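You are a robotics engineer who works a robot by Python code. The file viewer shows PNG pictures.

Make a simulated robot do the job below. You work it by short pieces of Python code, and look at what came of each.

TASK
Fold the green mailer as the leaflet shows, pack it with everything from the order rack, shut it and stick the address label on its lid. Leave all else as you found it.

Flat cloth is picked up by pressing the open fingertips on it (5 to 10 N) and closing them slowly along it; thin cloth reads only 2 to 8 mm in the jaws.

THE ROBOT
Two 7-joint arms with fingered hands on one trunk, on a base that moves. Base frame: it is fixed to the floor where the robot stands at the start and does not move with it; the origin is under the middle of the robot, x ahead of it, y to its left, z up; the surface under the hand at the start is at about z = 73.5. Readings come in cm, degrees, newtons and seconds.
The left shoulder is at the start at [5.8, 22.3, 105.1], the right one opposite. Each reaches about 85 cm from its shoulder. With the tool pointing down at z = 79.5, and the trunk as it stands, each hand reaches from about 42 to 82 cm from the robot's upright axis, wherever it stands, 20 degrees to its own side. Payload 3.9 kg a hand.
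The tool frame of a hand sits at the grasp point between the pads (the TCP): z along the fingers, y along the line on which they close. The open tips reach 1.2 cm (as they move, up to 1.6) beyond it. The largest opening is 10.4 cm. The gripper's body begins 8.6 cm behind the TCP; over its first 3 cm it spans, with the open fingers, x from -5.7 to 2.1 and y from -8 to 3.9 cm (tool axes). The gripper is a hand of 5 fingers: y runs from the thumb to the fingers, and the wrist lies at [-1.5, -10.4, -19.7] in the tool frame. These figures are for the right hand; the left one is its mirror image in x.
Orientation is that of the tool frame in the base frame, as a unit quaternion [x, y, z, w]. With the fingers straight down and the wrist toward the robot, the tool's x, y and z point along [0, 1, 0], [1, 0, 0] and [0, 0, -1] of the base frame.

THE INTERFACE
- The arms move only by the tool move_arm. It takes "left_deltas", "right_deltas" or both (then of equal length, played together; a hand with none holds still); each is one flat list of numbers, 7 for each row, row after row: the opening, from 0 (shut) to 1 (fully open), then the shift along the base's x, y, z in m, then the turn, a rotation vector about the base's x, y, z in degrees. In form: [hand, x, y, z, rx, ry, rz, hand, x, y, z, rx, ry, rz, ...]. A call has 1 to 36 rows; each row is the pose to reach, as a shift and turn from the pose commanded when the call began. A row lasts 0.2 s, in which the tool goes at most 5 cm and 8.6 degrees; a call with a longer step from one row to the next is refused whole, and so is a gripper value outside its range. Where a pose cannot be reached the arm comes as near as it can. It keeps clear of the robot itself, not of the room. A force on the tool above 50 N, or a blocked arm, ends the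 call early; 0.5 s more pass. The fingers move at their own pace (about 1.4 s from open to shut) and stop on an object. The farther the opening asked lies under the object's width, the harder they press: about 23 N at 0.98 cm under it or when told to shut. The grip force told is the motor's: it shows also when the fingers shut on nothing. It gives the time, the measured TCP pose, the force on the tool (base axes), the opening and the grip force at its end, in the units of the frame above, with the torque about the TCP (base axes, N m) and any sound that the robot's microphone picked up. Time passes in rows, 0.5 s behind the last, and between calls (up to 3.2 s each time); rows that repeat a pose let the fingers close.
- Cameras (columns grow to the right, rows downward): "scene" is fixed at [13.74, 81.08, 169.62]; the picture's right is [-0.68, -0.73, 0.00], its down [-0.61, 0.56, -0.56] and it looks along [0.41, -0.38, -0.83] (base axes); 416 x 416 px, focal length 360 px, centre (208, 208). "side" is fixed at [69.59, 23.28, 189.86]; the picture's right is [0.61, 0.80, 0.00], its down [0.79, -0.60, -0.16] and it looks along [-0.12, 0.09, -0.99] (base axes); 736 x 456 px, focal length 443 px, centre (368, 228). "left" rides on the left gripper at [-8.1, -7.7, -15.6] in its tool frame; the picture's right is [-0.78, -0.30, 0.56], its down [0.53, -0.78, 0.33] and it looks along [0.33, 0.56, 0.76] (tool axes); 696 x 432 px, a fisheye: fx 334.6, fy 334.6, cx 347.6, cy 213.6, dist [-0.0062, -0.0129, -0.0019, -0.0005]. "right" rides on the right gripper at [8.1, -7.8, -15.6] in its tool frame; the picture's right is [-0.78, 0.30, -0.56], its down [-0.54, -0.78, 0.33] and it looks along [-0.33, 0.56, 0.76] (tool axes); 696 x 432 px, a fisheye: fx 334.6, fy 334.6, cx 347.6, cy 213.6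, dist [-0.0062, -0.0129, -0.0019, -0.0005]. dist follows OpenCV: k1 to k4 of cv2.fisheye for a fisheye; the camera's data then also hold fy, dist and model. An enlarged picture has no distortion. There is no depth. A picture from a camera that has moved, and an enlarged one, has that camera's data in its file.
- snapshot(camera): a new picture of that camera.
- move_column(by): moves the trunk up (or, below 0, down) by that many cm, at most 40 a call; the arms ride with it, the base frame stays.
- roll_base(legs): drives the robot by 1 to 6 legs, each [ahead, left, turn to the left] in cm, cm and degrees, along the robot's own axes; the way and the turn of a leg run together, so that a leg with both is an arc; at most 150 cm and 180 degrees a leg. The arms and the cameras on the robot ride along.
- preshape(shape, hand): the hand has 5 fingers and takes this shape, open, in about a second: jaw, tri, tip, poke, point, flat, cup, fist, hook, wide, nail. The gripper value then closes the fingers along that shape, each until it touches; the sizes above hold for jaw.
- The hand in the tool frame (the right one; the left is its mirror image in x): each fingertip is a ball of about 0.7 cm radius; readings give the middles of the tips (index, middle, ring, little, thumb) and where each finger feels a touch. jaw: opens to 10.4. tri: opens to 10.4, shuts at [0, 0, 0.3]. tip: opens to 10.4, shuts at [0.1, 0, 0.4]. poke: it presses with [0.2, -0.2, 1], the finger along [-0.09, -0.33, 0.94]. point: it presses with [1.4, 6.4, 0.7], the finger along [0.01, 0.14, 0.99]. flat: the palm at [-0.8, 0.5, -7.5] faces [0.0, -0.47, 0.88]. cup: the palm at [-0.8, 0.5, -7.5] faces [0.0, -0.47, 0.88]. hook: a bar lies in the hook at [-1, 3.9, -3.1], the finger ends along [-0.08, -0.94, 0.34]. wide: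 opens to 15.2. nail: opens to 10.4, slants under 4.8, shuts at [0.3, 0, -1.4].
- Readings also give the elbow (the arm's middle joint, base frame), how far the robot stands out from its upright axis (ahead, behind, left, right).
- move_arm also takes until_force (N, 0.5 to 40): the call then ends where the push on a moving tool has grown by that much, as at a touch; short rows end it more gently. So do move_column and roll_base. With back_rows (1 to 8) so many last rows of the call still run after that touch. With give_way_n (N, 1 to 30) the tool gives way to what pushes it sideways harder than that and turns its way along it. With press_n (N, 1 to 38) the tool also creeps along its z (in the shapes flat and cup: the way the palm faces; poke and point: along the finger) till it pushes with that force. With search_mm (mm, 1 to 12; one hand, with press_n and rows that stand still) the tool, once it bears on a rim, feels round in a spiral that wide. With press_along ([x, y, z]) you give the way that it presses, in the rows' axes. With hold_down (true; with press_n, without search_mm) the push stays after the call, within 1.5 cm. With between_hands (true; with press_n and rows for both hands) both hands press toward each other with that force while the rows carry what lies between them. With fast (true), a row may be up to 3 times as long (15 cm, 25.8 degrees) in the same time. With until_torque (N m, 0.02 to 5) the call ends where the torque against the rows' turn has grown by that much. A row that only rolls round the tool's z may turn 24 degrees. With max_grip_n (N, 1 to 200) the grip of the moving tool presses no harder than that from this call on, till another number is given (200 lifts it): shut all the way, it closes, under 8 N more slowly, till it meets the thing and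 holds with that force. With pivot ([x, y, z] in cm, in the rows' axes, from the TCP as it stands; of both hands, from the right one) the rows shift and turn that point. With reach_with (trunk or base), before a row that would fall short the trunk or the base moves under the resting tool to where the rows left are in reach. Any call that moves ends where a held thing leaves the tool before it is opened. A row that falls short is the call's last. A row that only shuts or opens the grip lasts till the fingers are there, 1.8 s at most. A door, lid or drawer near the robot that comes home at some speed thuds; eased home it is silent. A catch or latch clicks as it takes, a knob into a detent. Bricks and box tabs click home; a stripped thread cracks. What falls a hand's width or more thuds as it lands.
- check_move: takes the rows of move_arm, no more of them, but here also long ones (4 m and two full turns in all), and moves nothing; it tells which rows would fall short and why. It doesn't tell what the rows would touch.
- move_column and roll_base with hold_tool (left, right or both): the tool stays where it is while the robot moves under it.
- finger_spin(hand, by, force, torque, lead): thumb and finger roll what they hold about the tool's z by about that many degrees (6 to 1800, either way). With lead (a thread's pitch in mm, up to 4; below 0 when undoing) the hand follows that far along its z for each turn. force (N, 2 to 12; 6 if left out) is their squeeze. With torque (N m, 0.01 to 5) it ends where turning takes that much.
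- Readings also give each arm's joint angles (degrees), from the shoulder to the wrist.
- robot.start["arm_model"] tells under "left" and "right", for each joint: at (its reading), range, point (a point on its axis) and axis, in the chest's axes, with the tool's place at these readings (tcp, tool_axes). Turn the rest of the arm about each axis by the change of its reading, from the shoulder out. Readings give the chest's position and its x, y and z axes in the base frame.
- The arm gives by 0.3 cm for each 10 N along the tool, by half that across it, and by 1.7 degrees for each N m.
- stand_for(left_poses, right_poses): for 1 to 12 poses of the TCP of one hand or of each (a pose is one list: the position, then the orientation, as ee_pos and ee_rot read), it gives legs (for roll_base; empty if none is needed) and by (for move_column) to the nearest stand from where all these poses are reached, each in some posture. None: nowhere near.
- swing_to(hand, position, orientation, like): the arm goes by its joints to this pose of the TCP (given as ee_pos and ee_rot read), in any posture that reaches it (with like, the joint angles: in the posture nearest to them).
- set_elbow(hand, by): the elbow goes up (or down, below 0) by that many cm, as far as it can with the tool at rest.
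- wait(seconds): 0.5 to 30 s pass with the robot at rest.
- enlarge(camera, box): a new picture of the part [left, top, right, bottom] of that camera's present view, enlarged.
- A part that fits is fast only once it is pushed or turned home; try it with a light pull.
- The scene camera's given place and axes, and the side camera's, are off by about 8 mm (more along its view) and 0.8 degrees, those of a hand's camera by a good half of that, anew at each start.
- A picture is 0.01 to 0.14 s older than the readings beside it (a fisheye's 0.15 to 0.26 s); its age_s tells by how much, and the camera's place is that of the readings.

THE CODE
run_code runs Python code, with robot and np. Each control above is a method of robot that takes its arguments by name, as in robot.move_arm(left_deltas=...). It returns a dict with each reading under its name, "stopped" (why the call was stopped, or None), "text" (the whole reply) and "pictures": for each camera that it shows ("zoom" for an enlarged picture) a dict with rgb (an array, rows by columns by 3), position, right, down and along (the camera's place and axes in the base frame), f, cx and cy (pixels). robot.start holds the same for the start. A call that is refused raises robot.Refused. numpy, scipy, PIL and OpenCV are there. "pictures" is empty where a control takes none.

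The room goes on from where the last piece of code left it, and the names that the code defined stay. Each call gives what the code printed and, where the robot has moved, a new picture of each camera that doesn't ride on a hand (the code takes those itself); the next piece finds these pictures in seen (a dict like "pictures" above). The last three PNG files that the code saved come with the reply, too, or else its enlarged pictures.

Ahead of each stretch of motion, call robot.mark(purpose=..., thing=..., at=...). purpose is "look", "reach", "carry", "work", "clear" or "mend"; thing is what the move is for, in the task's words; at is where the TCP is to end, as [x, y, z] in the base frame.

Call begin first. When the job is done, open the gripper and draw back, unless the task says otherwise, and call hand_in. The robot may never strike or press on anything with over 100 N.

Request:
begin()

```text
The code runs in /workdir/runs/start0.
time_s: 0.0
left_ee_pos: [43.02, 35.42, 102.48]
left_ee_rot: [0.708, 0.707, -0.001, 0.0]
left_wrist_force: [-0.8, -0.7, 0.0]
left_ft_torque: [-0.01, -0.04, 0.01]
left_width: 10.38
left_grasp_force: 0.1
left_shape: jaw
left_fingertips: [[-0.61, 5.8, 0.32], [1.06, 5.9, 0.41], [2.77, 6.07, -0.02], [4.28, 5.67, -1.9], [0.0, -5.86, 0.21]]
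left_joint angles: [69.9, 65.4, -14.2, 120.2, 75.1, -110.3, 35.6]
left_elbow: [18.8, 51.97, 99.61]
right_ee_pos: [53.14, -14.67, 98.79]
right_ee_rot: [0.707, 0.707, -0.001, -0.001]
right_wrist_force: [-0.7, 0.0, 0.4]
right_ft_torque: [0.02, 0.02, 0.0]
right_width: 10.36
right_grasp_force: 0.0
right_shape: jaw
right_fingertips: [[0.57, 5.75, 0.28], [-1.09, 5.89, 0.49], [-2.86, 5.86, -0.03], [-4.27, 5.72, -1.86], [-0.03, -5.9, 0.19]]
right_joint angles: [93.7, 36.7, -56.4, 109.3, -120.6, 104.0, -121.4]
right_elbow: [32.95, -40.48, 103.39]
trunk travel left (down, up): [-17.5, 21.6]
robot x, y, heading: [-0.15, -0.28, 0.0]
stands out: [60.9, 42.4, 59.9, 48.0]
chest position: [2.06, 0.04, 105.66]
chest axes: [[0.9857, -0.0002, -0.1682], [0.0, 1.0, -0.0009], [0.1682, 0.0009, 0.9857]]
at 0 s; pictures: scene, side
```

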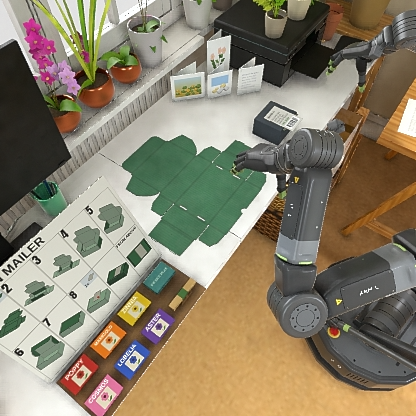

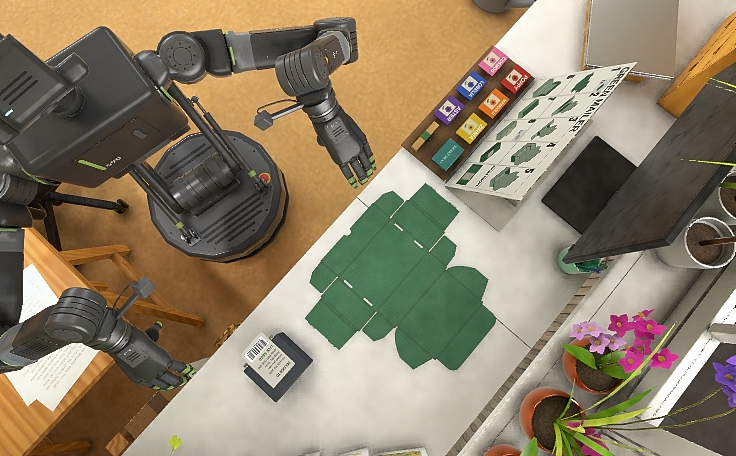

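```python
from PIL import Image
print(robot.start.keys())
for k,v in robot.start['pictures'].items():
    print(k,{a:b for a,b in v.items() if a!='rgb'})
def zoom(cam,box,name):
    r=robot.enlarge(camera=cam,box=box)
    p=r['pictures']['zoom']
    Image.fromarray(p['rgb']).save(name)
    print(name,p['rgb'].shape,{a:b for a,b in p.items() if a!='rgb'})
    return p
z1=zoom('scene',[0,170,170,390],'z1.png')
z2=zoom('side',[440,50,650,220],'z2.png')
z3=zoom('side',[290,170,510,390],'z3.png')
```

```text
dict_keys(['stopped', 'text', 'time_s', 'left_ee_pos', 'left_ee_rot', 'left_wrist_force', 'left_ft_torque', 'left_width', 'left_grasp_force', 'left_shape', 'left_fingertips', 'left_joint angles', 'left_elbow', 'right_ee_pos', 'right_ee_rot', 'right_wrist_force', 'right_ft_torque', 'right_width', 'right_grasp_force', 'right_shape', 'right_fingertips', 'right_joint angles', 'right_elbow', 'trunk travel left (down, up)', 'robot x, y, heading', 'stands out', 'chest position', 'chest axes', 'pictures', 'arm_model'])
scene {'position': array([ 13.74,  81.08, 169.62]), 'right': array([-0.6801, -0.7332,  0.    ]), 'down': array([-0.6074,  0.5634, -0.5601]), 'along': array([ 0.4106, -0.3809, -0.8285]), 'f': 360.4, 'cx': 208.0, 'cy': 208.0, 'age_s': 0.108}
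right {'position': array([ 45.63,  -6.29, 114.3 ]), 'right': array([ 0.296 , -0.7753,  0.5579]), 'down': array([-0.7774, -0.5349, -0.3307]), 'along': array([ 0.5549, -0.3358, -0.7612]), 'f': 334.6, 'cx': 347.6, 'cy': 213.6, 'fy': 334.6, 'dist': array([-0.0062, -0.0129, -0.0019, -0.0005]), 'model': 'fisheye', 'age_s': 0.209}
left {'position': array([ 35.12,  27.45, 118.22]), 'right': array([-0.2965, -0.776 , -0.5566]), 'down': array([-0.7773,  0.5348, -0.3315]), 'along': array([ 0.5549,  0.3344, -0.7618]), 'f': 334.6, 'cx': 347.6, 'cy': 213.6, 'fy': 334.6, 'dist': array([-0.0062, -0.0129, -0.0019, -0.0005]), 'model': 'fisheye', 'age_s': 0.184}
side {'position': array([ 69.59,  23.28, 189.86]), 'right': array([0.6061, 0.7954, 0.    ]), 'down': array([ 0.7856, -0.5986, -0.1565]), 'along': array([-0.1245,  0.0949, -0.9877]), 'f': 442.7, 'cx': 368.0, 'cy': 228.0, 'age_s': 0.098}
z1.png (416, 416, 3) {'position': array([ 13.74,  81.08, 169.62]), 'right': array([-0.6801, -0.7332,  0.    ]), 'down': array([-0.6074,  0.5634, -0.5601]), 'along': array([ 0.4106, -0.3809, -0.8285]), 'f': 681.4, 'cx': 393.3, 'cy': 71.9, 'age_s': 0.108}
z2.png (456, 736, 3) {'position': array([ 69.59,  23.28, 189.86]), 'right': array([0.6061, 0.7954, 0.    ]), 'down': array([ 0.7856, -0.5986, -0.1565]), 'along': array([-0.1245,  0.0949, -0.9877]), 'f': 1187.5, 'cx': -106.8, 'cy': 477.5, 'age_s': 0.098}
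z3.png (456, 736, 3) {'position': array([ 69.59,  23.28, 189.86]), 'right': array([0.6061, 0.7954, 0.    ]), 'down': array([ 0.7856, -0.5986, -0.1565]), 'along': array([-0.1245,  0.0949, -0.9877]), 'f': 917.6, 'cx': 301.7, 'cy': 120.2, 'age_s': 0.098}
at 0 s; pictures: z1.png, z2.png, z3.png
```

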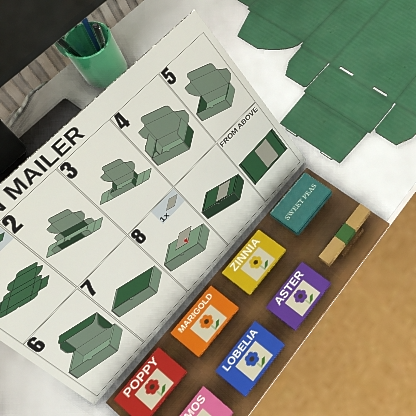

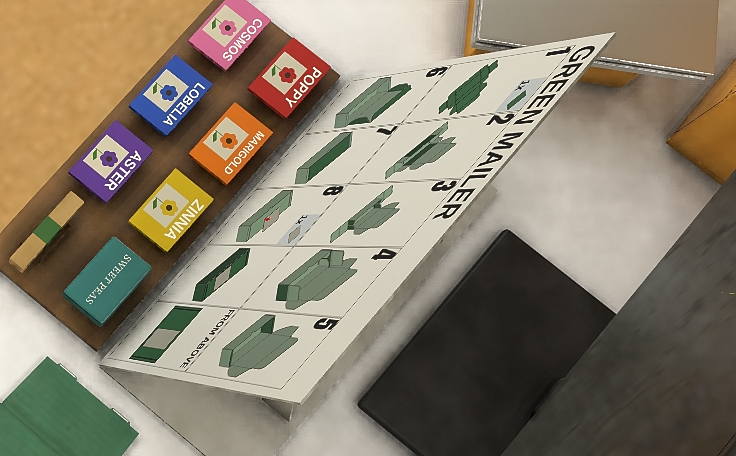

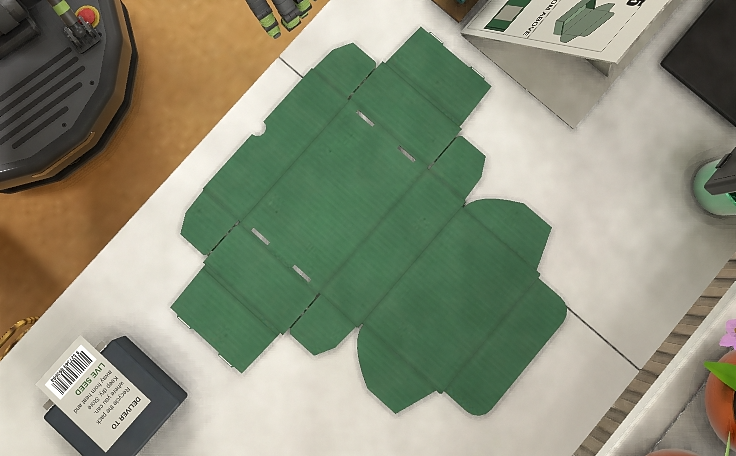

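```python
import cv2
def pix2ray(p,u,v):
    x=(u-p['cx'])/p['f']; y=(v-p['cy'])/p.get('fy',p['f'])
    if p.get('model')=='fisheye':
        th_d=np.hypot(x,y); k=p['dist']; th=th_d
        for _ in range(20):
            th=th_d/(1+k[0]*th**2+k[1]*th**4+k[2]*th**6+k[3]*th**8)
        s=np.sin(th)/max(th_d,1e-9)
        d=p['right']*x*s+p['down']*y*s+p['along']*np.cos(th)
    else:
        d=p['right']*x+p['down']*y+p['along']
    return d/np.linalg.norm(d)
def pix2z(p,u,v,z):
    d=pix2ray(p,u,v); t=(z-p['position'][2])/d[2]; return p['position']+t*d
def proj(p,P):
    P=np.asarray(P,float); d=P-p['position']
    x=d@p['right']; y=d@p['down']; z=d@p['along']
    if p.get('model')=='fisheye':
        r=np.hypot(x,y); th=np.arctan2(r,z); k=p['dist']
        thd=th*(1+k[0]*th**2+k[1]*th**4+k[2]*th**6+k[3]*th**8)
        s=thd/np.maximum(r,1e-9)
        return np.stack([p['cx']+p['f']*x*s,p['cy']+p['fy']*y*s],-1)
    return np.stack([p['cx']+p['f']*x/z,p['cy']+p['f']*y/z],-1)
def zm(cam,box):
    return robot.enlarge(camera=cam,box=box)['pictures']['zoom']
def save(img,name,s=1):
    if s!=1: img=cv2.resize(img,None,fx=s,fy=s,interpolation=cv2.INTER_CUBIC)
    Image.fromarray(img).save(name)
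a=zm('scene',[0,270,70,340]); b=zm('scene',[40,225,110,295]); c=zm('scene',[70,195,140,265])
d=zm('scene',[15,320,85,390]); e=zm('scene',[55,270,125,340]); f=zm('scene',[90,225,160,295])
save(np.hstack([a['rgb'],b['rgb'],c['rgb']]),'z1.png',1.4)
save(np.hstack([d['rgb'],e['rgb'],f['rgb']]),'z2.png',1.4)
```

```text
at 0 s; pictures: z1.png, z2.png
```

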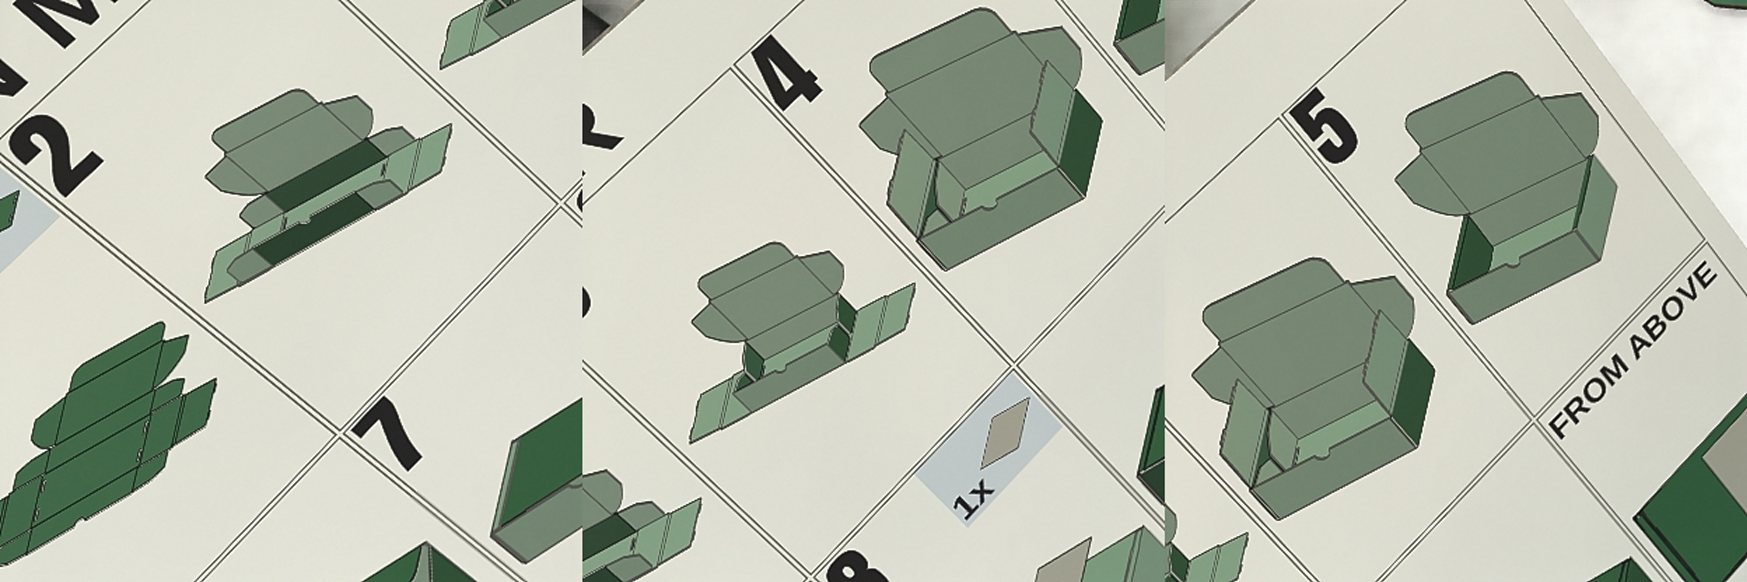

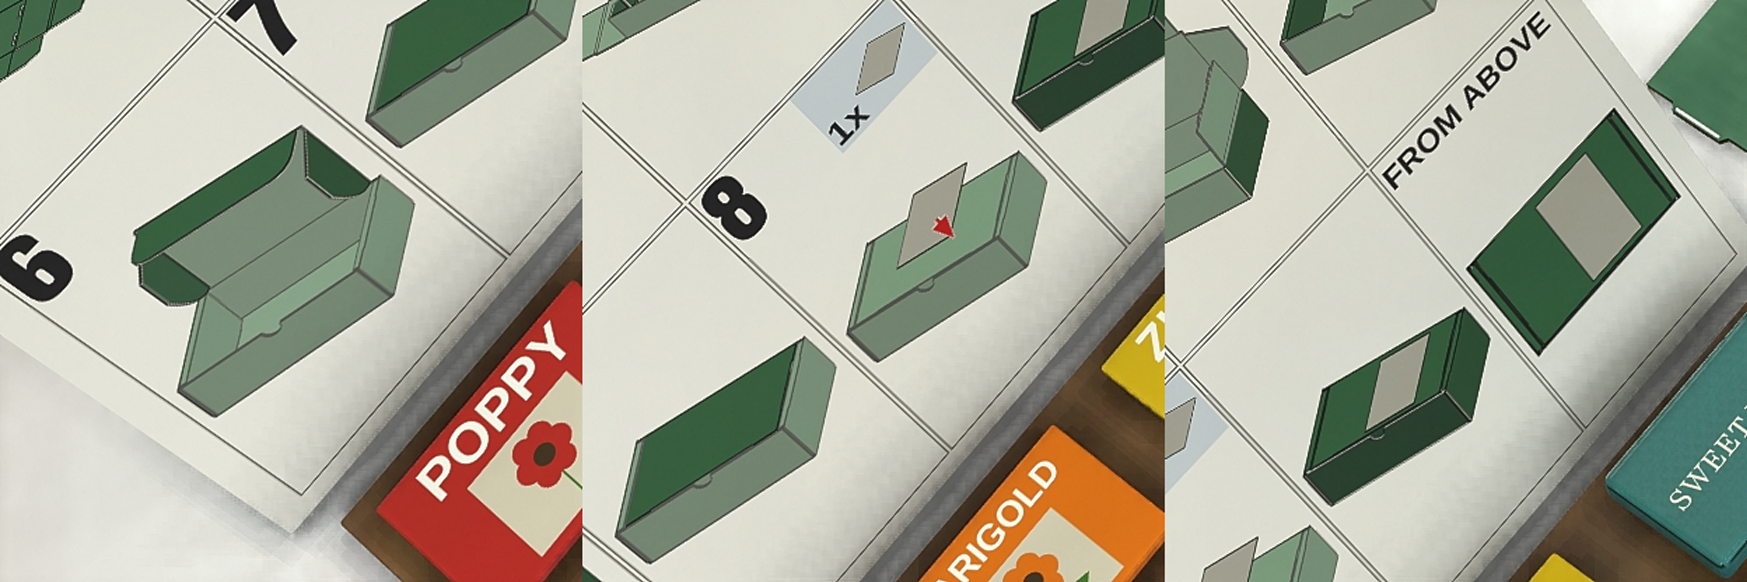

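```python
L=robot.snapshot(camera='left')['pictures']['left']; R=robot.snapshot(camera='right')['pictures']['right']
save(np.vstack([L['rgb'],R['rgb']]),'z1.png',1.3)
def ortho(p,x0,x1,y0,y1,z,s=20,grid=True,step=5):
    # picture: up = +x, right = -y
    ys=y1-(np.arange(int((y1-y0)*s))+0.5)/s; xs=x1-(np.arange(int((x1-x0)*s))+0.5)/s
    Y,X=np.meshgrid(ys,xs); P=np.stack([X,Y,np.full_like(X,z)],-1)
    uv=proj(p,P).astype(np.float32)-0.5
    im=cv2.remap(p['rgb'],uv[...,0],uv[...,1],cv2.INTER_CUBIC)
    if grid:
        for x in np.arange(np.ceil(x0/step)*step,x1,step):
            r=int((x1-x)*s); cv2.line(im,(0,r),(12,r),(255,0,0),1); cv2.putText(im,'%g'%x,(14,r+4),0,0.45,(255,0,0),1)
            for y in np.arange(np.ceil(y0/step)*step,y1,step):
                c=int((y1-y)*s); cv2.circle(im,(c,r),1,(255,0,0),-1)
        for y in np.arange(np.ceil(y0/step)*step,y1,step):
            c=int((y1-y)*s); cv2.line(im,(c,0),(c,12),(255,0,0),1); cv2.putText(im,'%g'%y,(c-8,26),0,0.45,(255,0,0),1)
    return im
sb=zm('side',[295,170,505,380])
save(ortho(sb,40,95,-5,55,73.5,20),'z2.png')
S=robot.snapshot(camera='side')['pictures']['side']
save(ortho(S,20,120,-50,100,73.5,9,step=10),'z3.png')
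```

```text
at 0 s; pictures: z1.png, z2.png, z3.png
```

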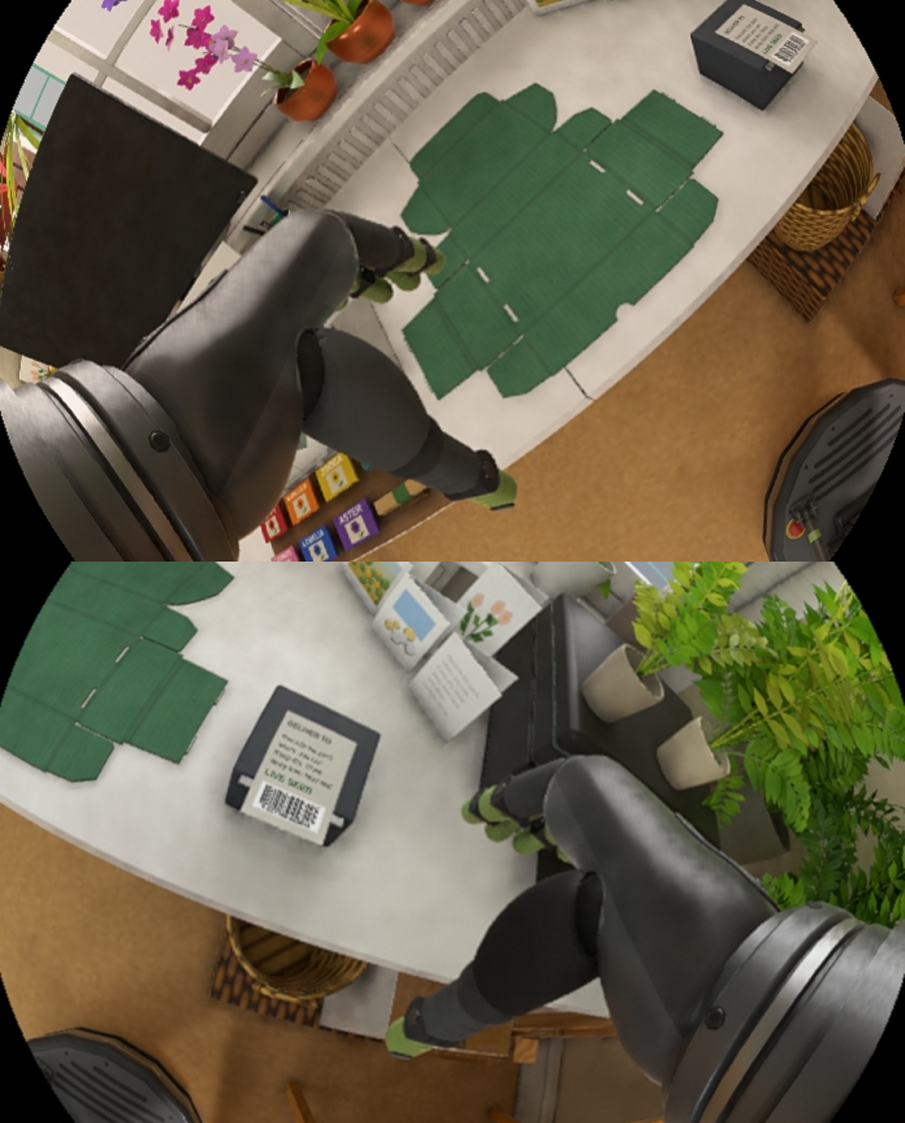

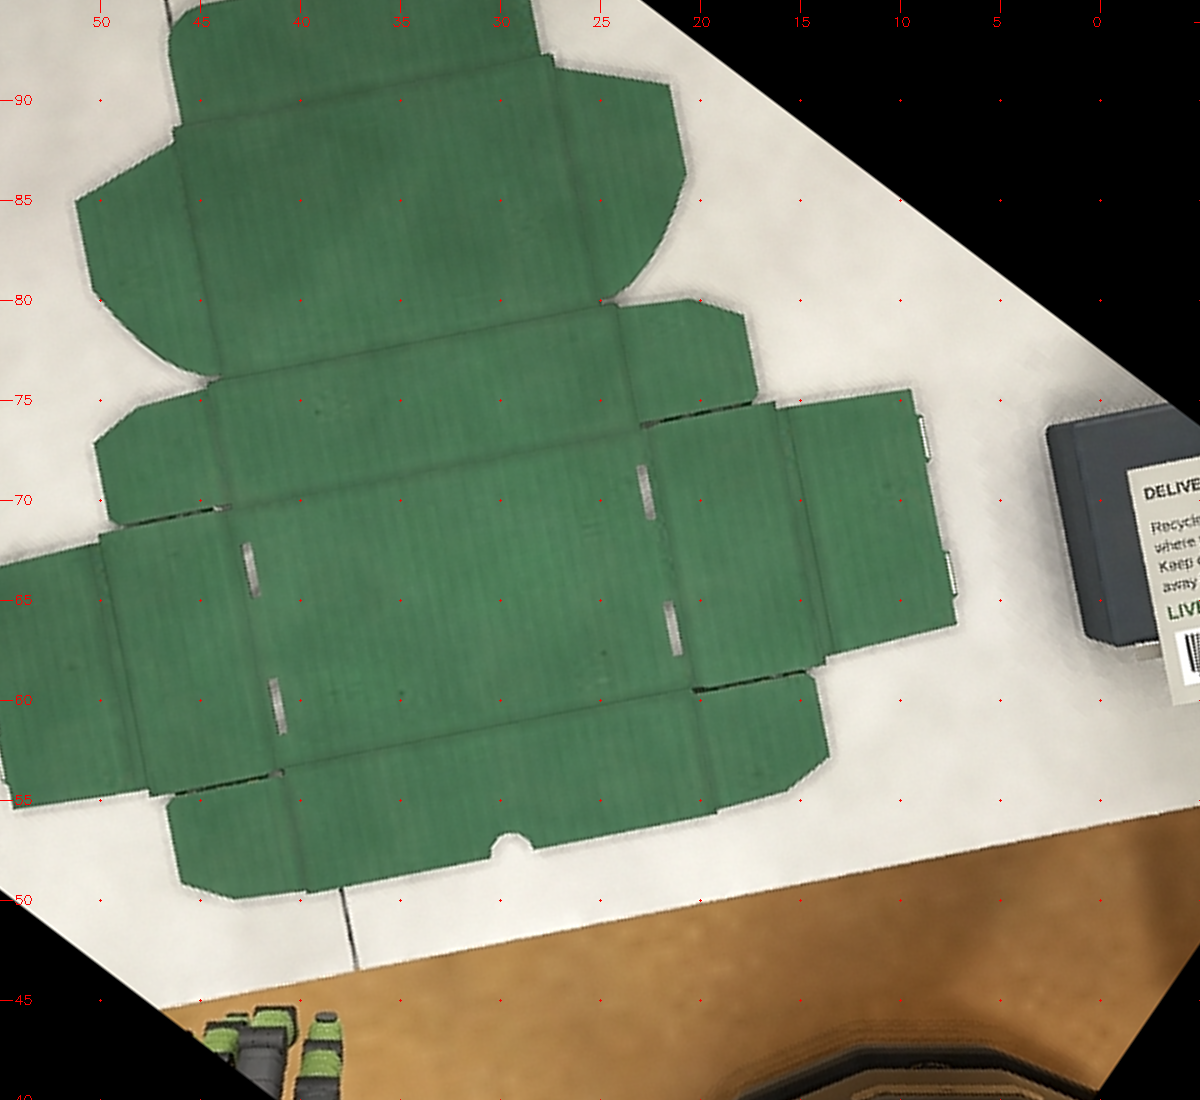

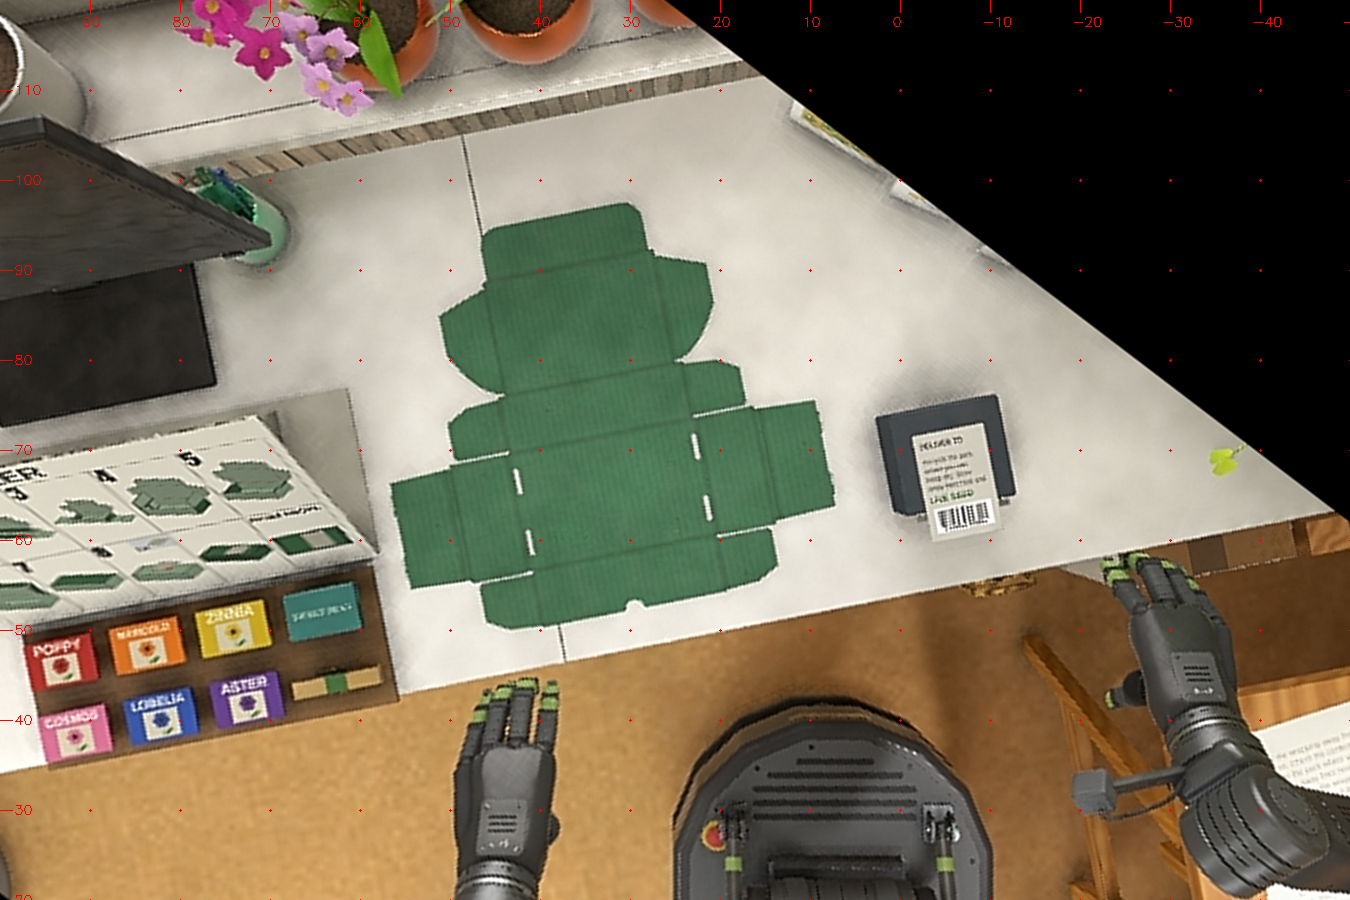

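```python
a=zm('scene',[115,125,275,265]); save(a['rgb'],'z1.png',2.5)
b=zm('left',[290,50,570,320]); save(b['rgb'],'z2.png',2)
c=zm('right',[0,0,300,240]); save(c['rgb'],'z3.png',2)
sc0=a; lb0=b; rb0=c
```

```text
at 0 s; pictures: z1.png, z2.png, z3.png
```

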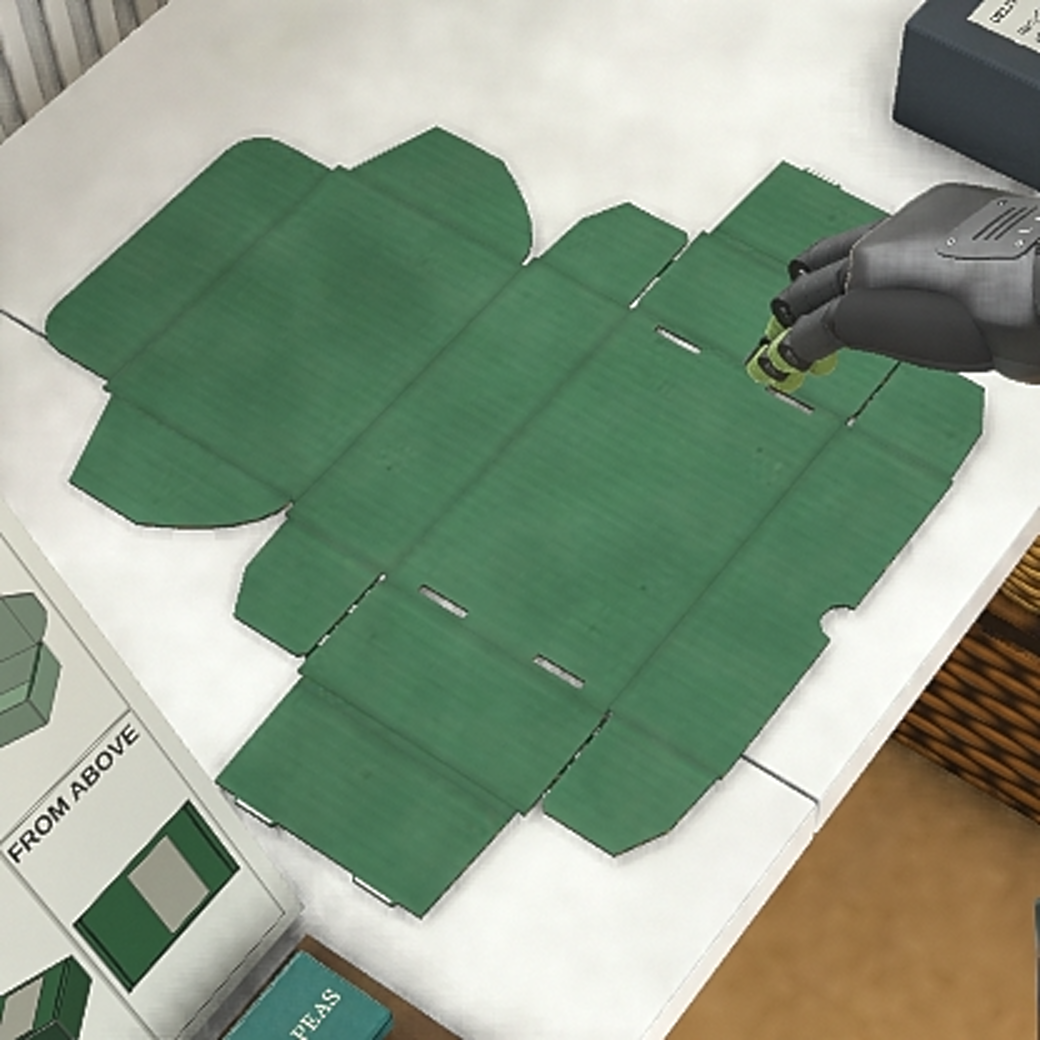

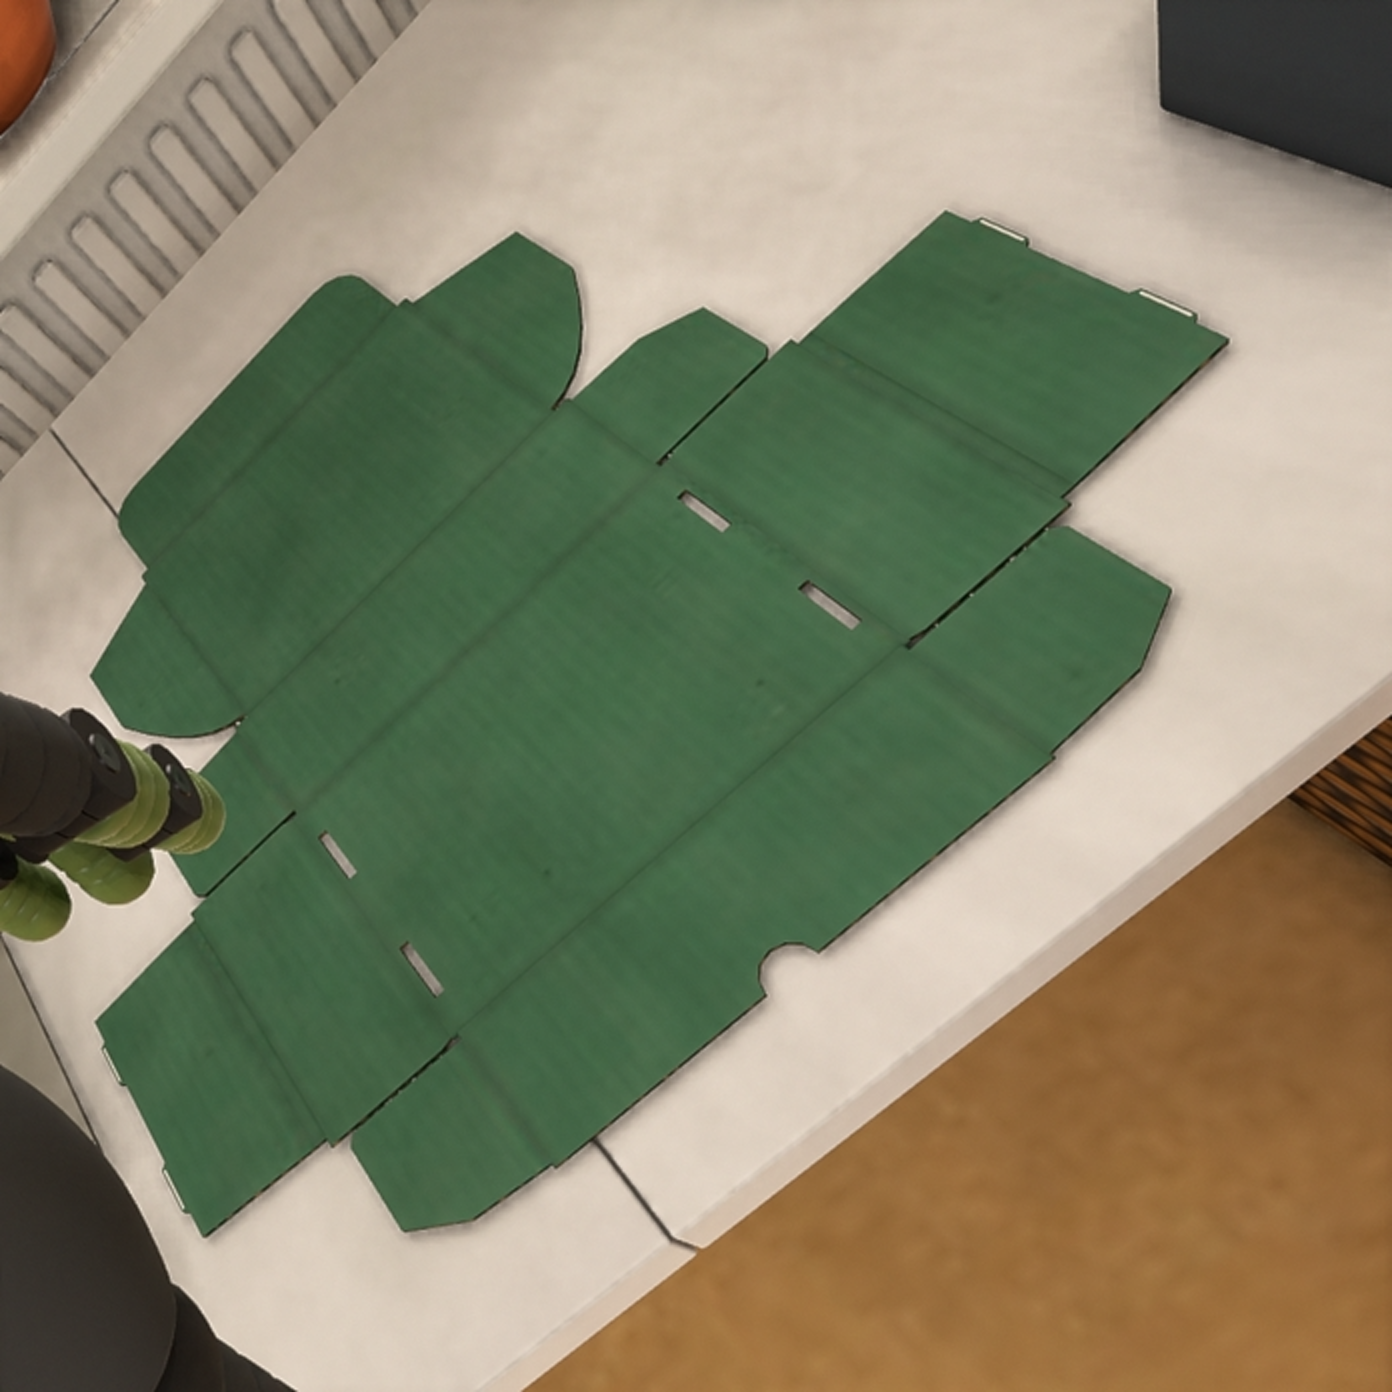

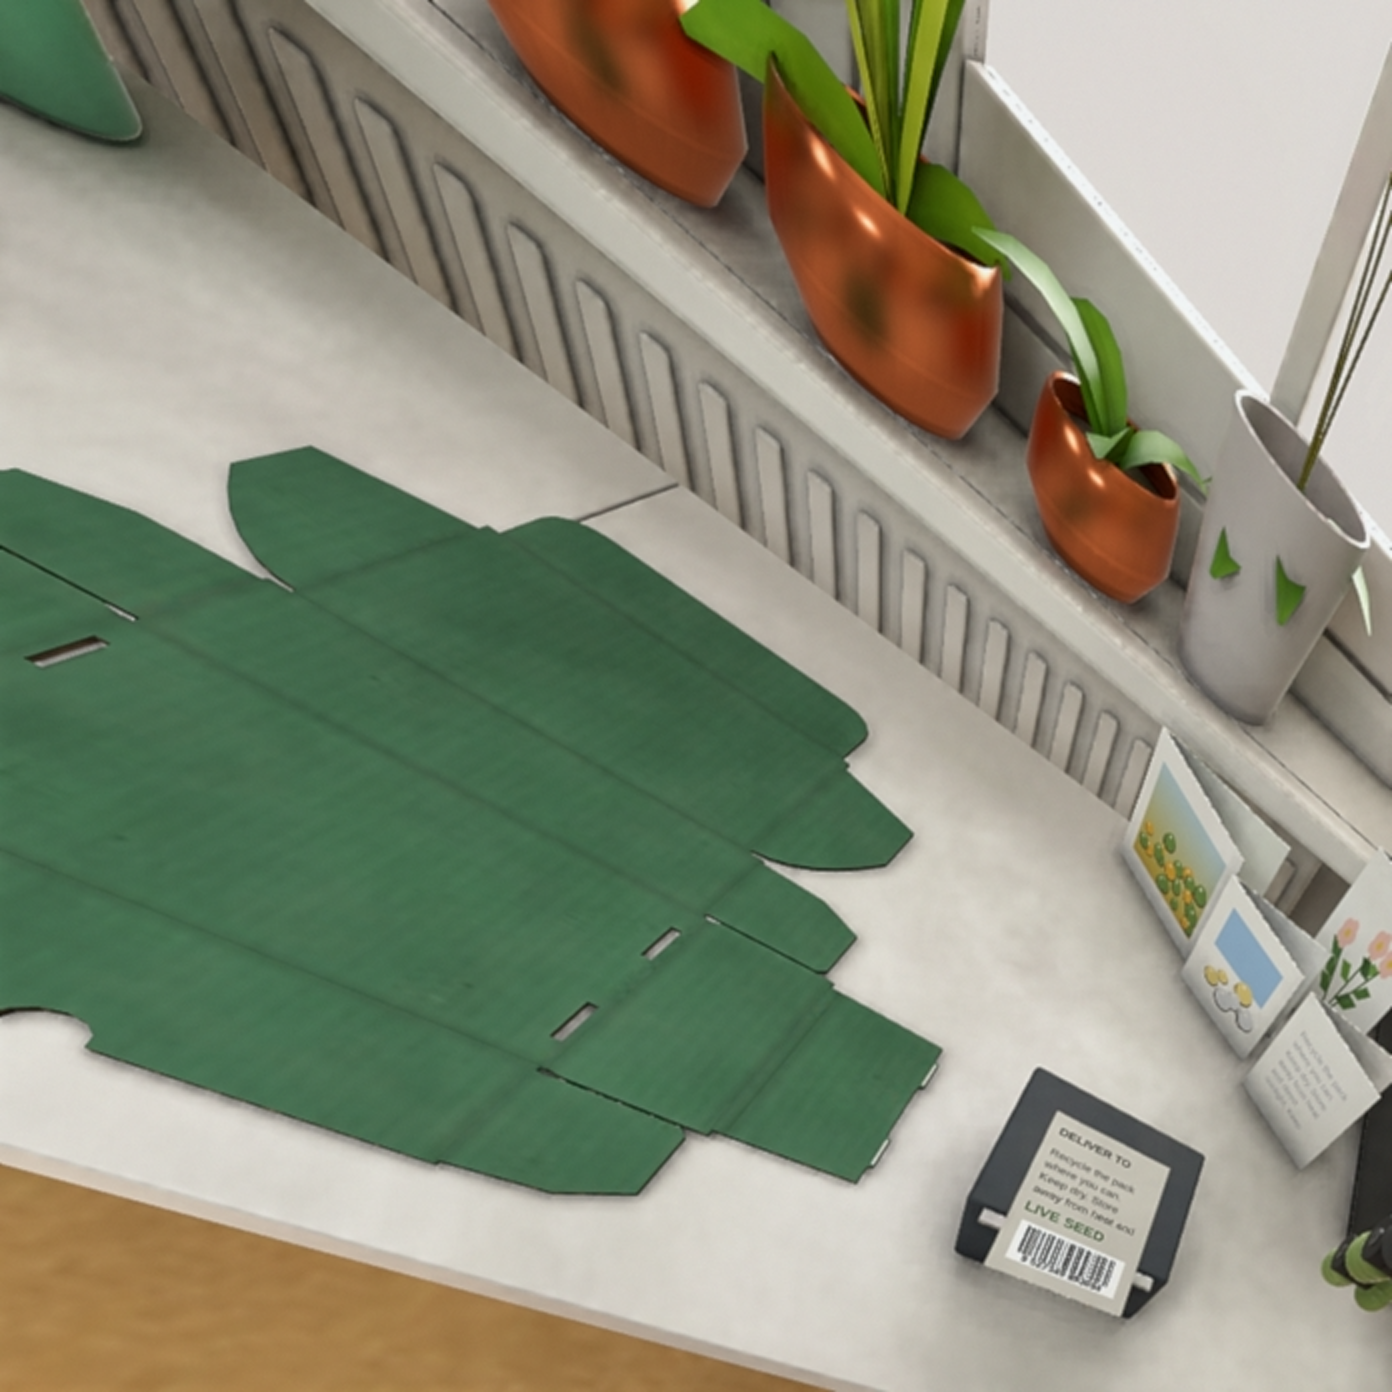

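```python
def Rz(a):
    a=np.radians(a); return np.array([[np.cos(a),-np.sin(a),0],[np.sin(a),np.cos(a),0],[0,0,1]])
def orthoF(p,C,ang,u0,u1,v0,v1,z,s=20,grid=True,step=5):
    vs=v1-(np.arange(int((v1-v0)*s))+0.5)/s; us=u1-(np.arange(int((u1-u0)*s))+0.5)/s
    V,U=np.meshgrid(vs,us); P=np.stack([U,V,np.zeros_like(U)],-1)@Rz(ang).T+np.array([C[0],C[1],z])
    uv=proj(p,P).astype(np.float32)-0.5
    im=cv2.remap(p['rgb'],uv[...,0],uv[...,1],cv2.INTER_CUBIC)
    if grid:
        for x in np.arange(np.ceil(u0/step)*step,u1,step):
            r=int((u1-x)*s); cv2.line(im,(0,r),(12,r),(255,0,0),1); cv2.putText(im,'%g'%x,(14,r+4),0,0.45,(255,0,0),1)
            for y in np.arange(np.ceil(v0/step)*step,v1,step):
                c=int((v1-y)*s); cv2.circle(im,(c,r),1,(255,0,0),-1)
        for y in np.arange(np.ceil(v0/step)*step,v1,step):
            c=int((v1-y)*s); cv2.line(im,(c,0),(c,12),(255,0,0),1); cv2.putText(im,'%g'%y,(c-8,26),0,0.45,(255,0,0),1)
    return im
C0=[65.0,32.15]; A0=11.0
o1=orthoF(sb,C0,A0,-20,35,-28,28,73.7,22); o2=orthoF(lb0,C0,A0,-20,35,-28,28,73.7,22); o3=orthoF(sc0,C0,A0,-20,35,-28,28,73.7,22); o4=orthoF(rb0,C0,A0,-20,35,-28,28,73.7,22)
save(o1,'z1.png'); save(o2,'z2.png'); save(np.hstack([o3,o4]),'z3.png',0.7)
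```

```text
at 0 s; pictures: z1.png, z2.png, z3.png
```

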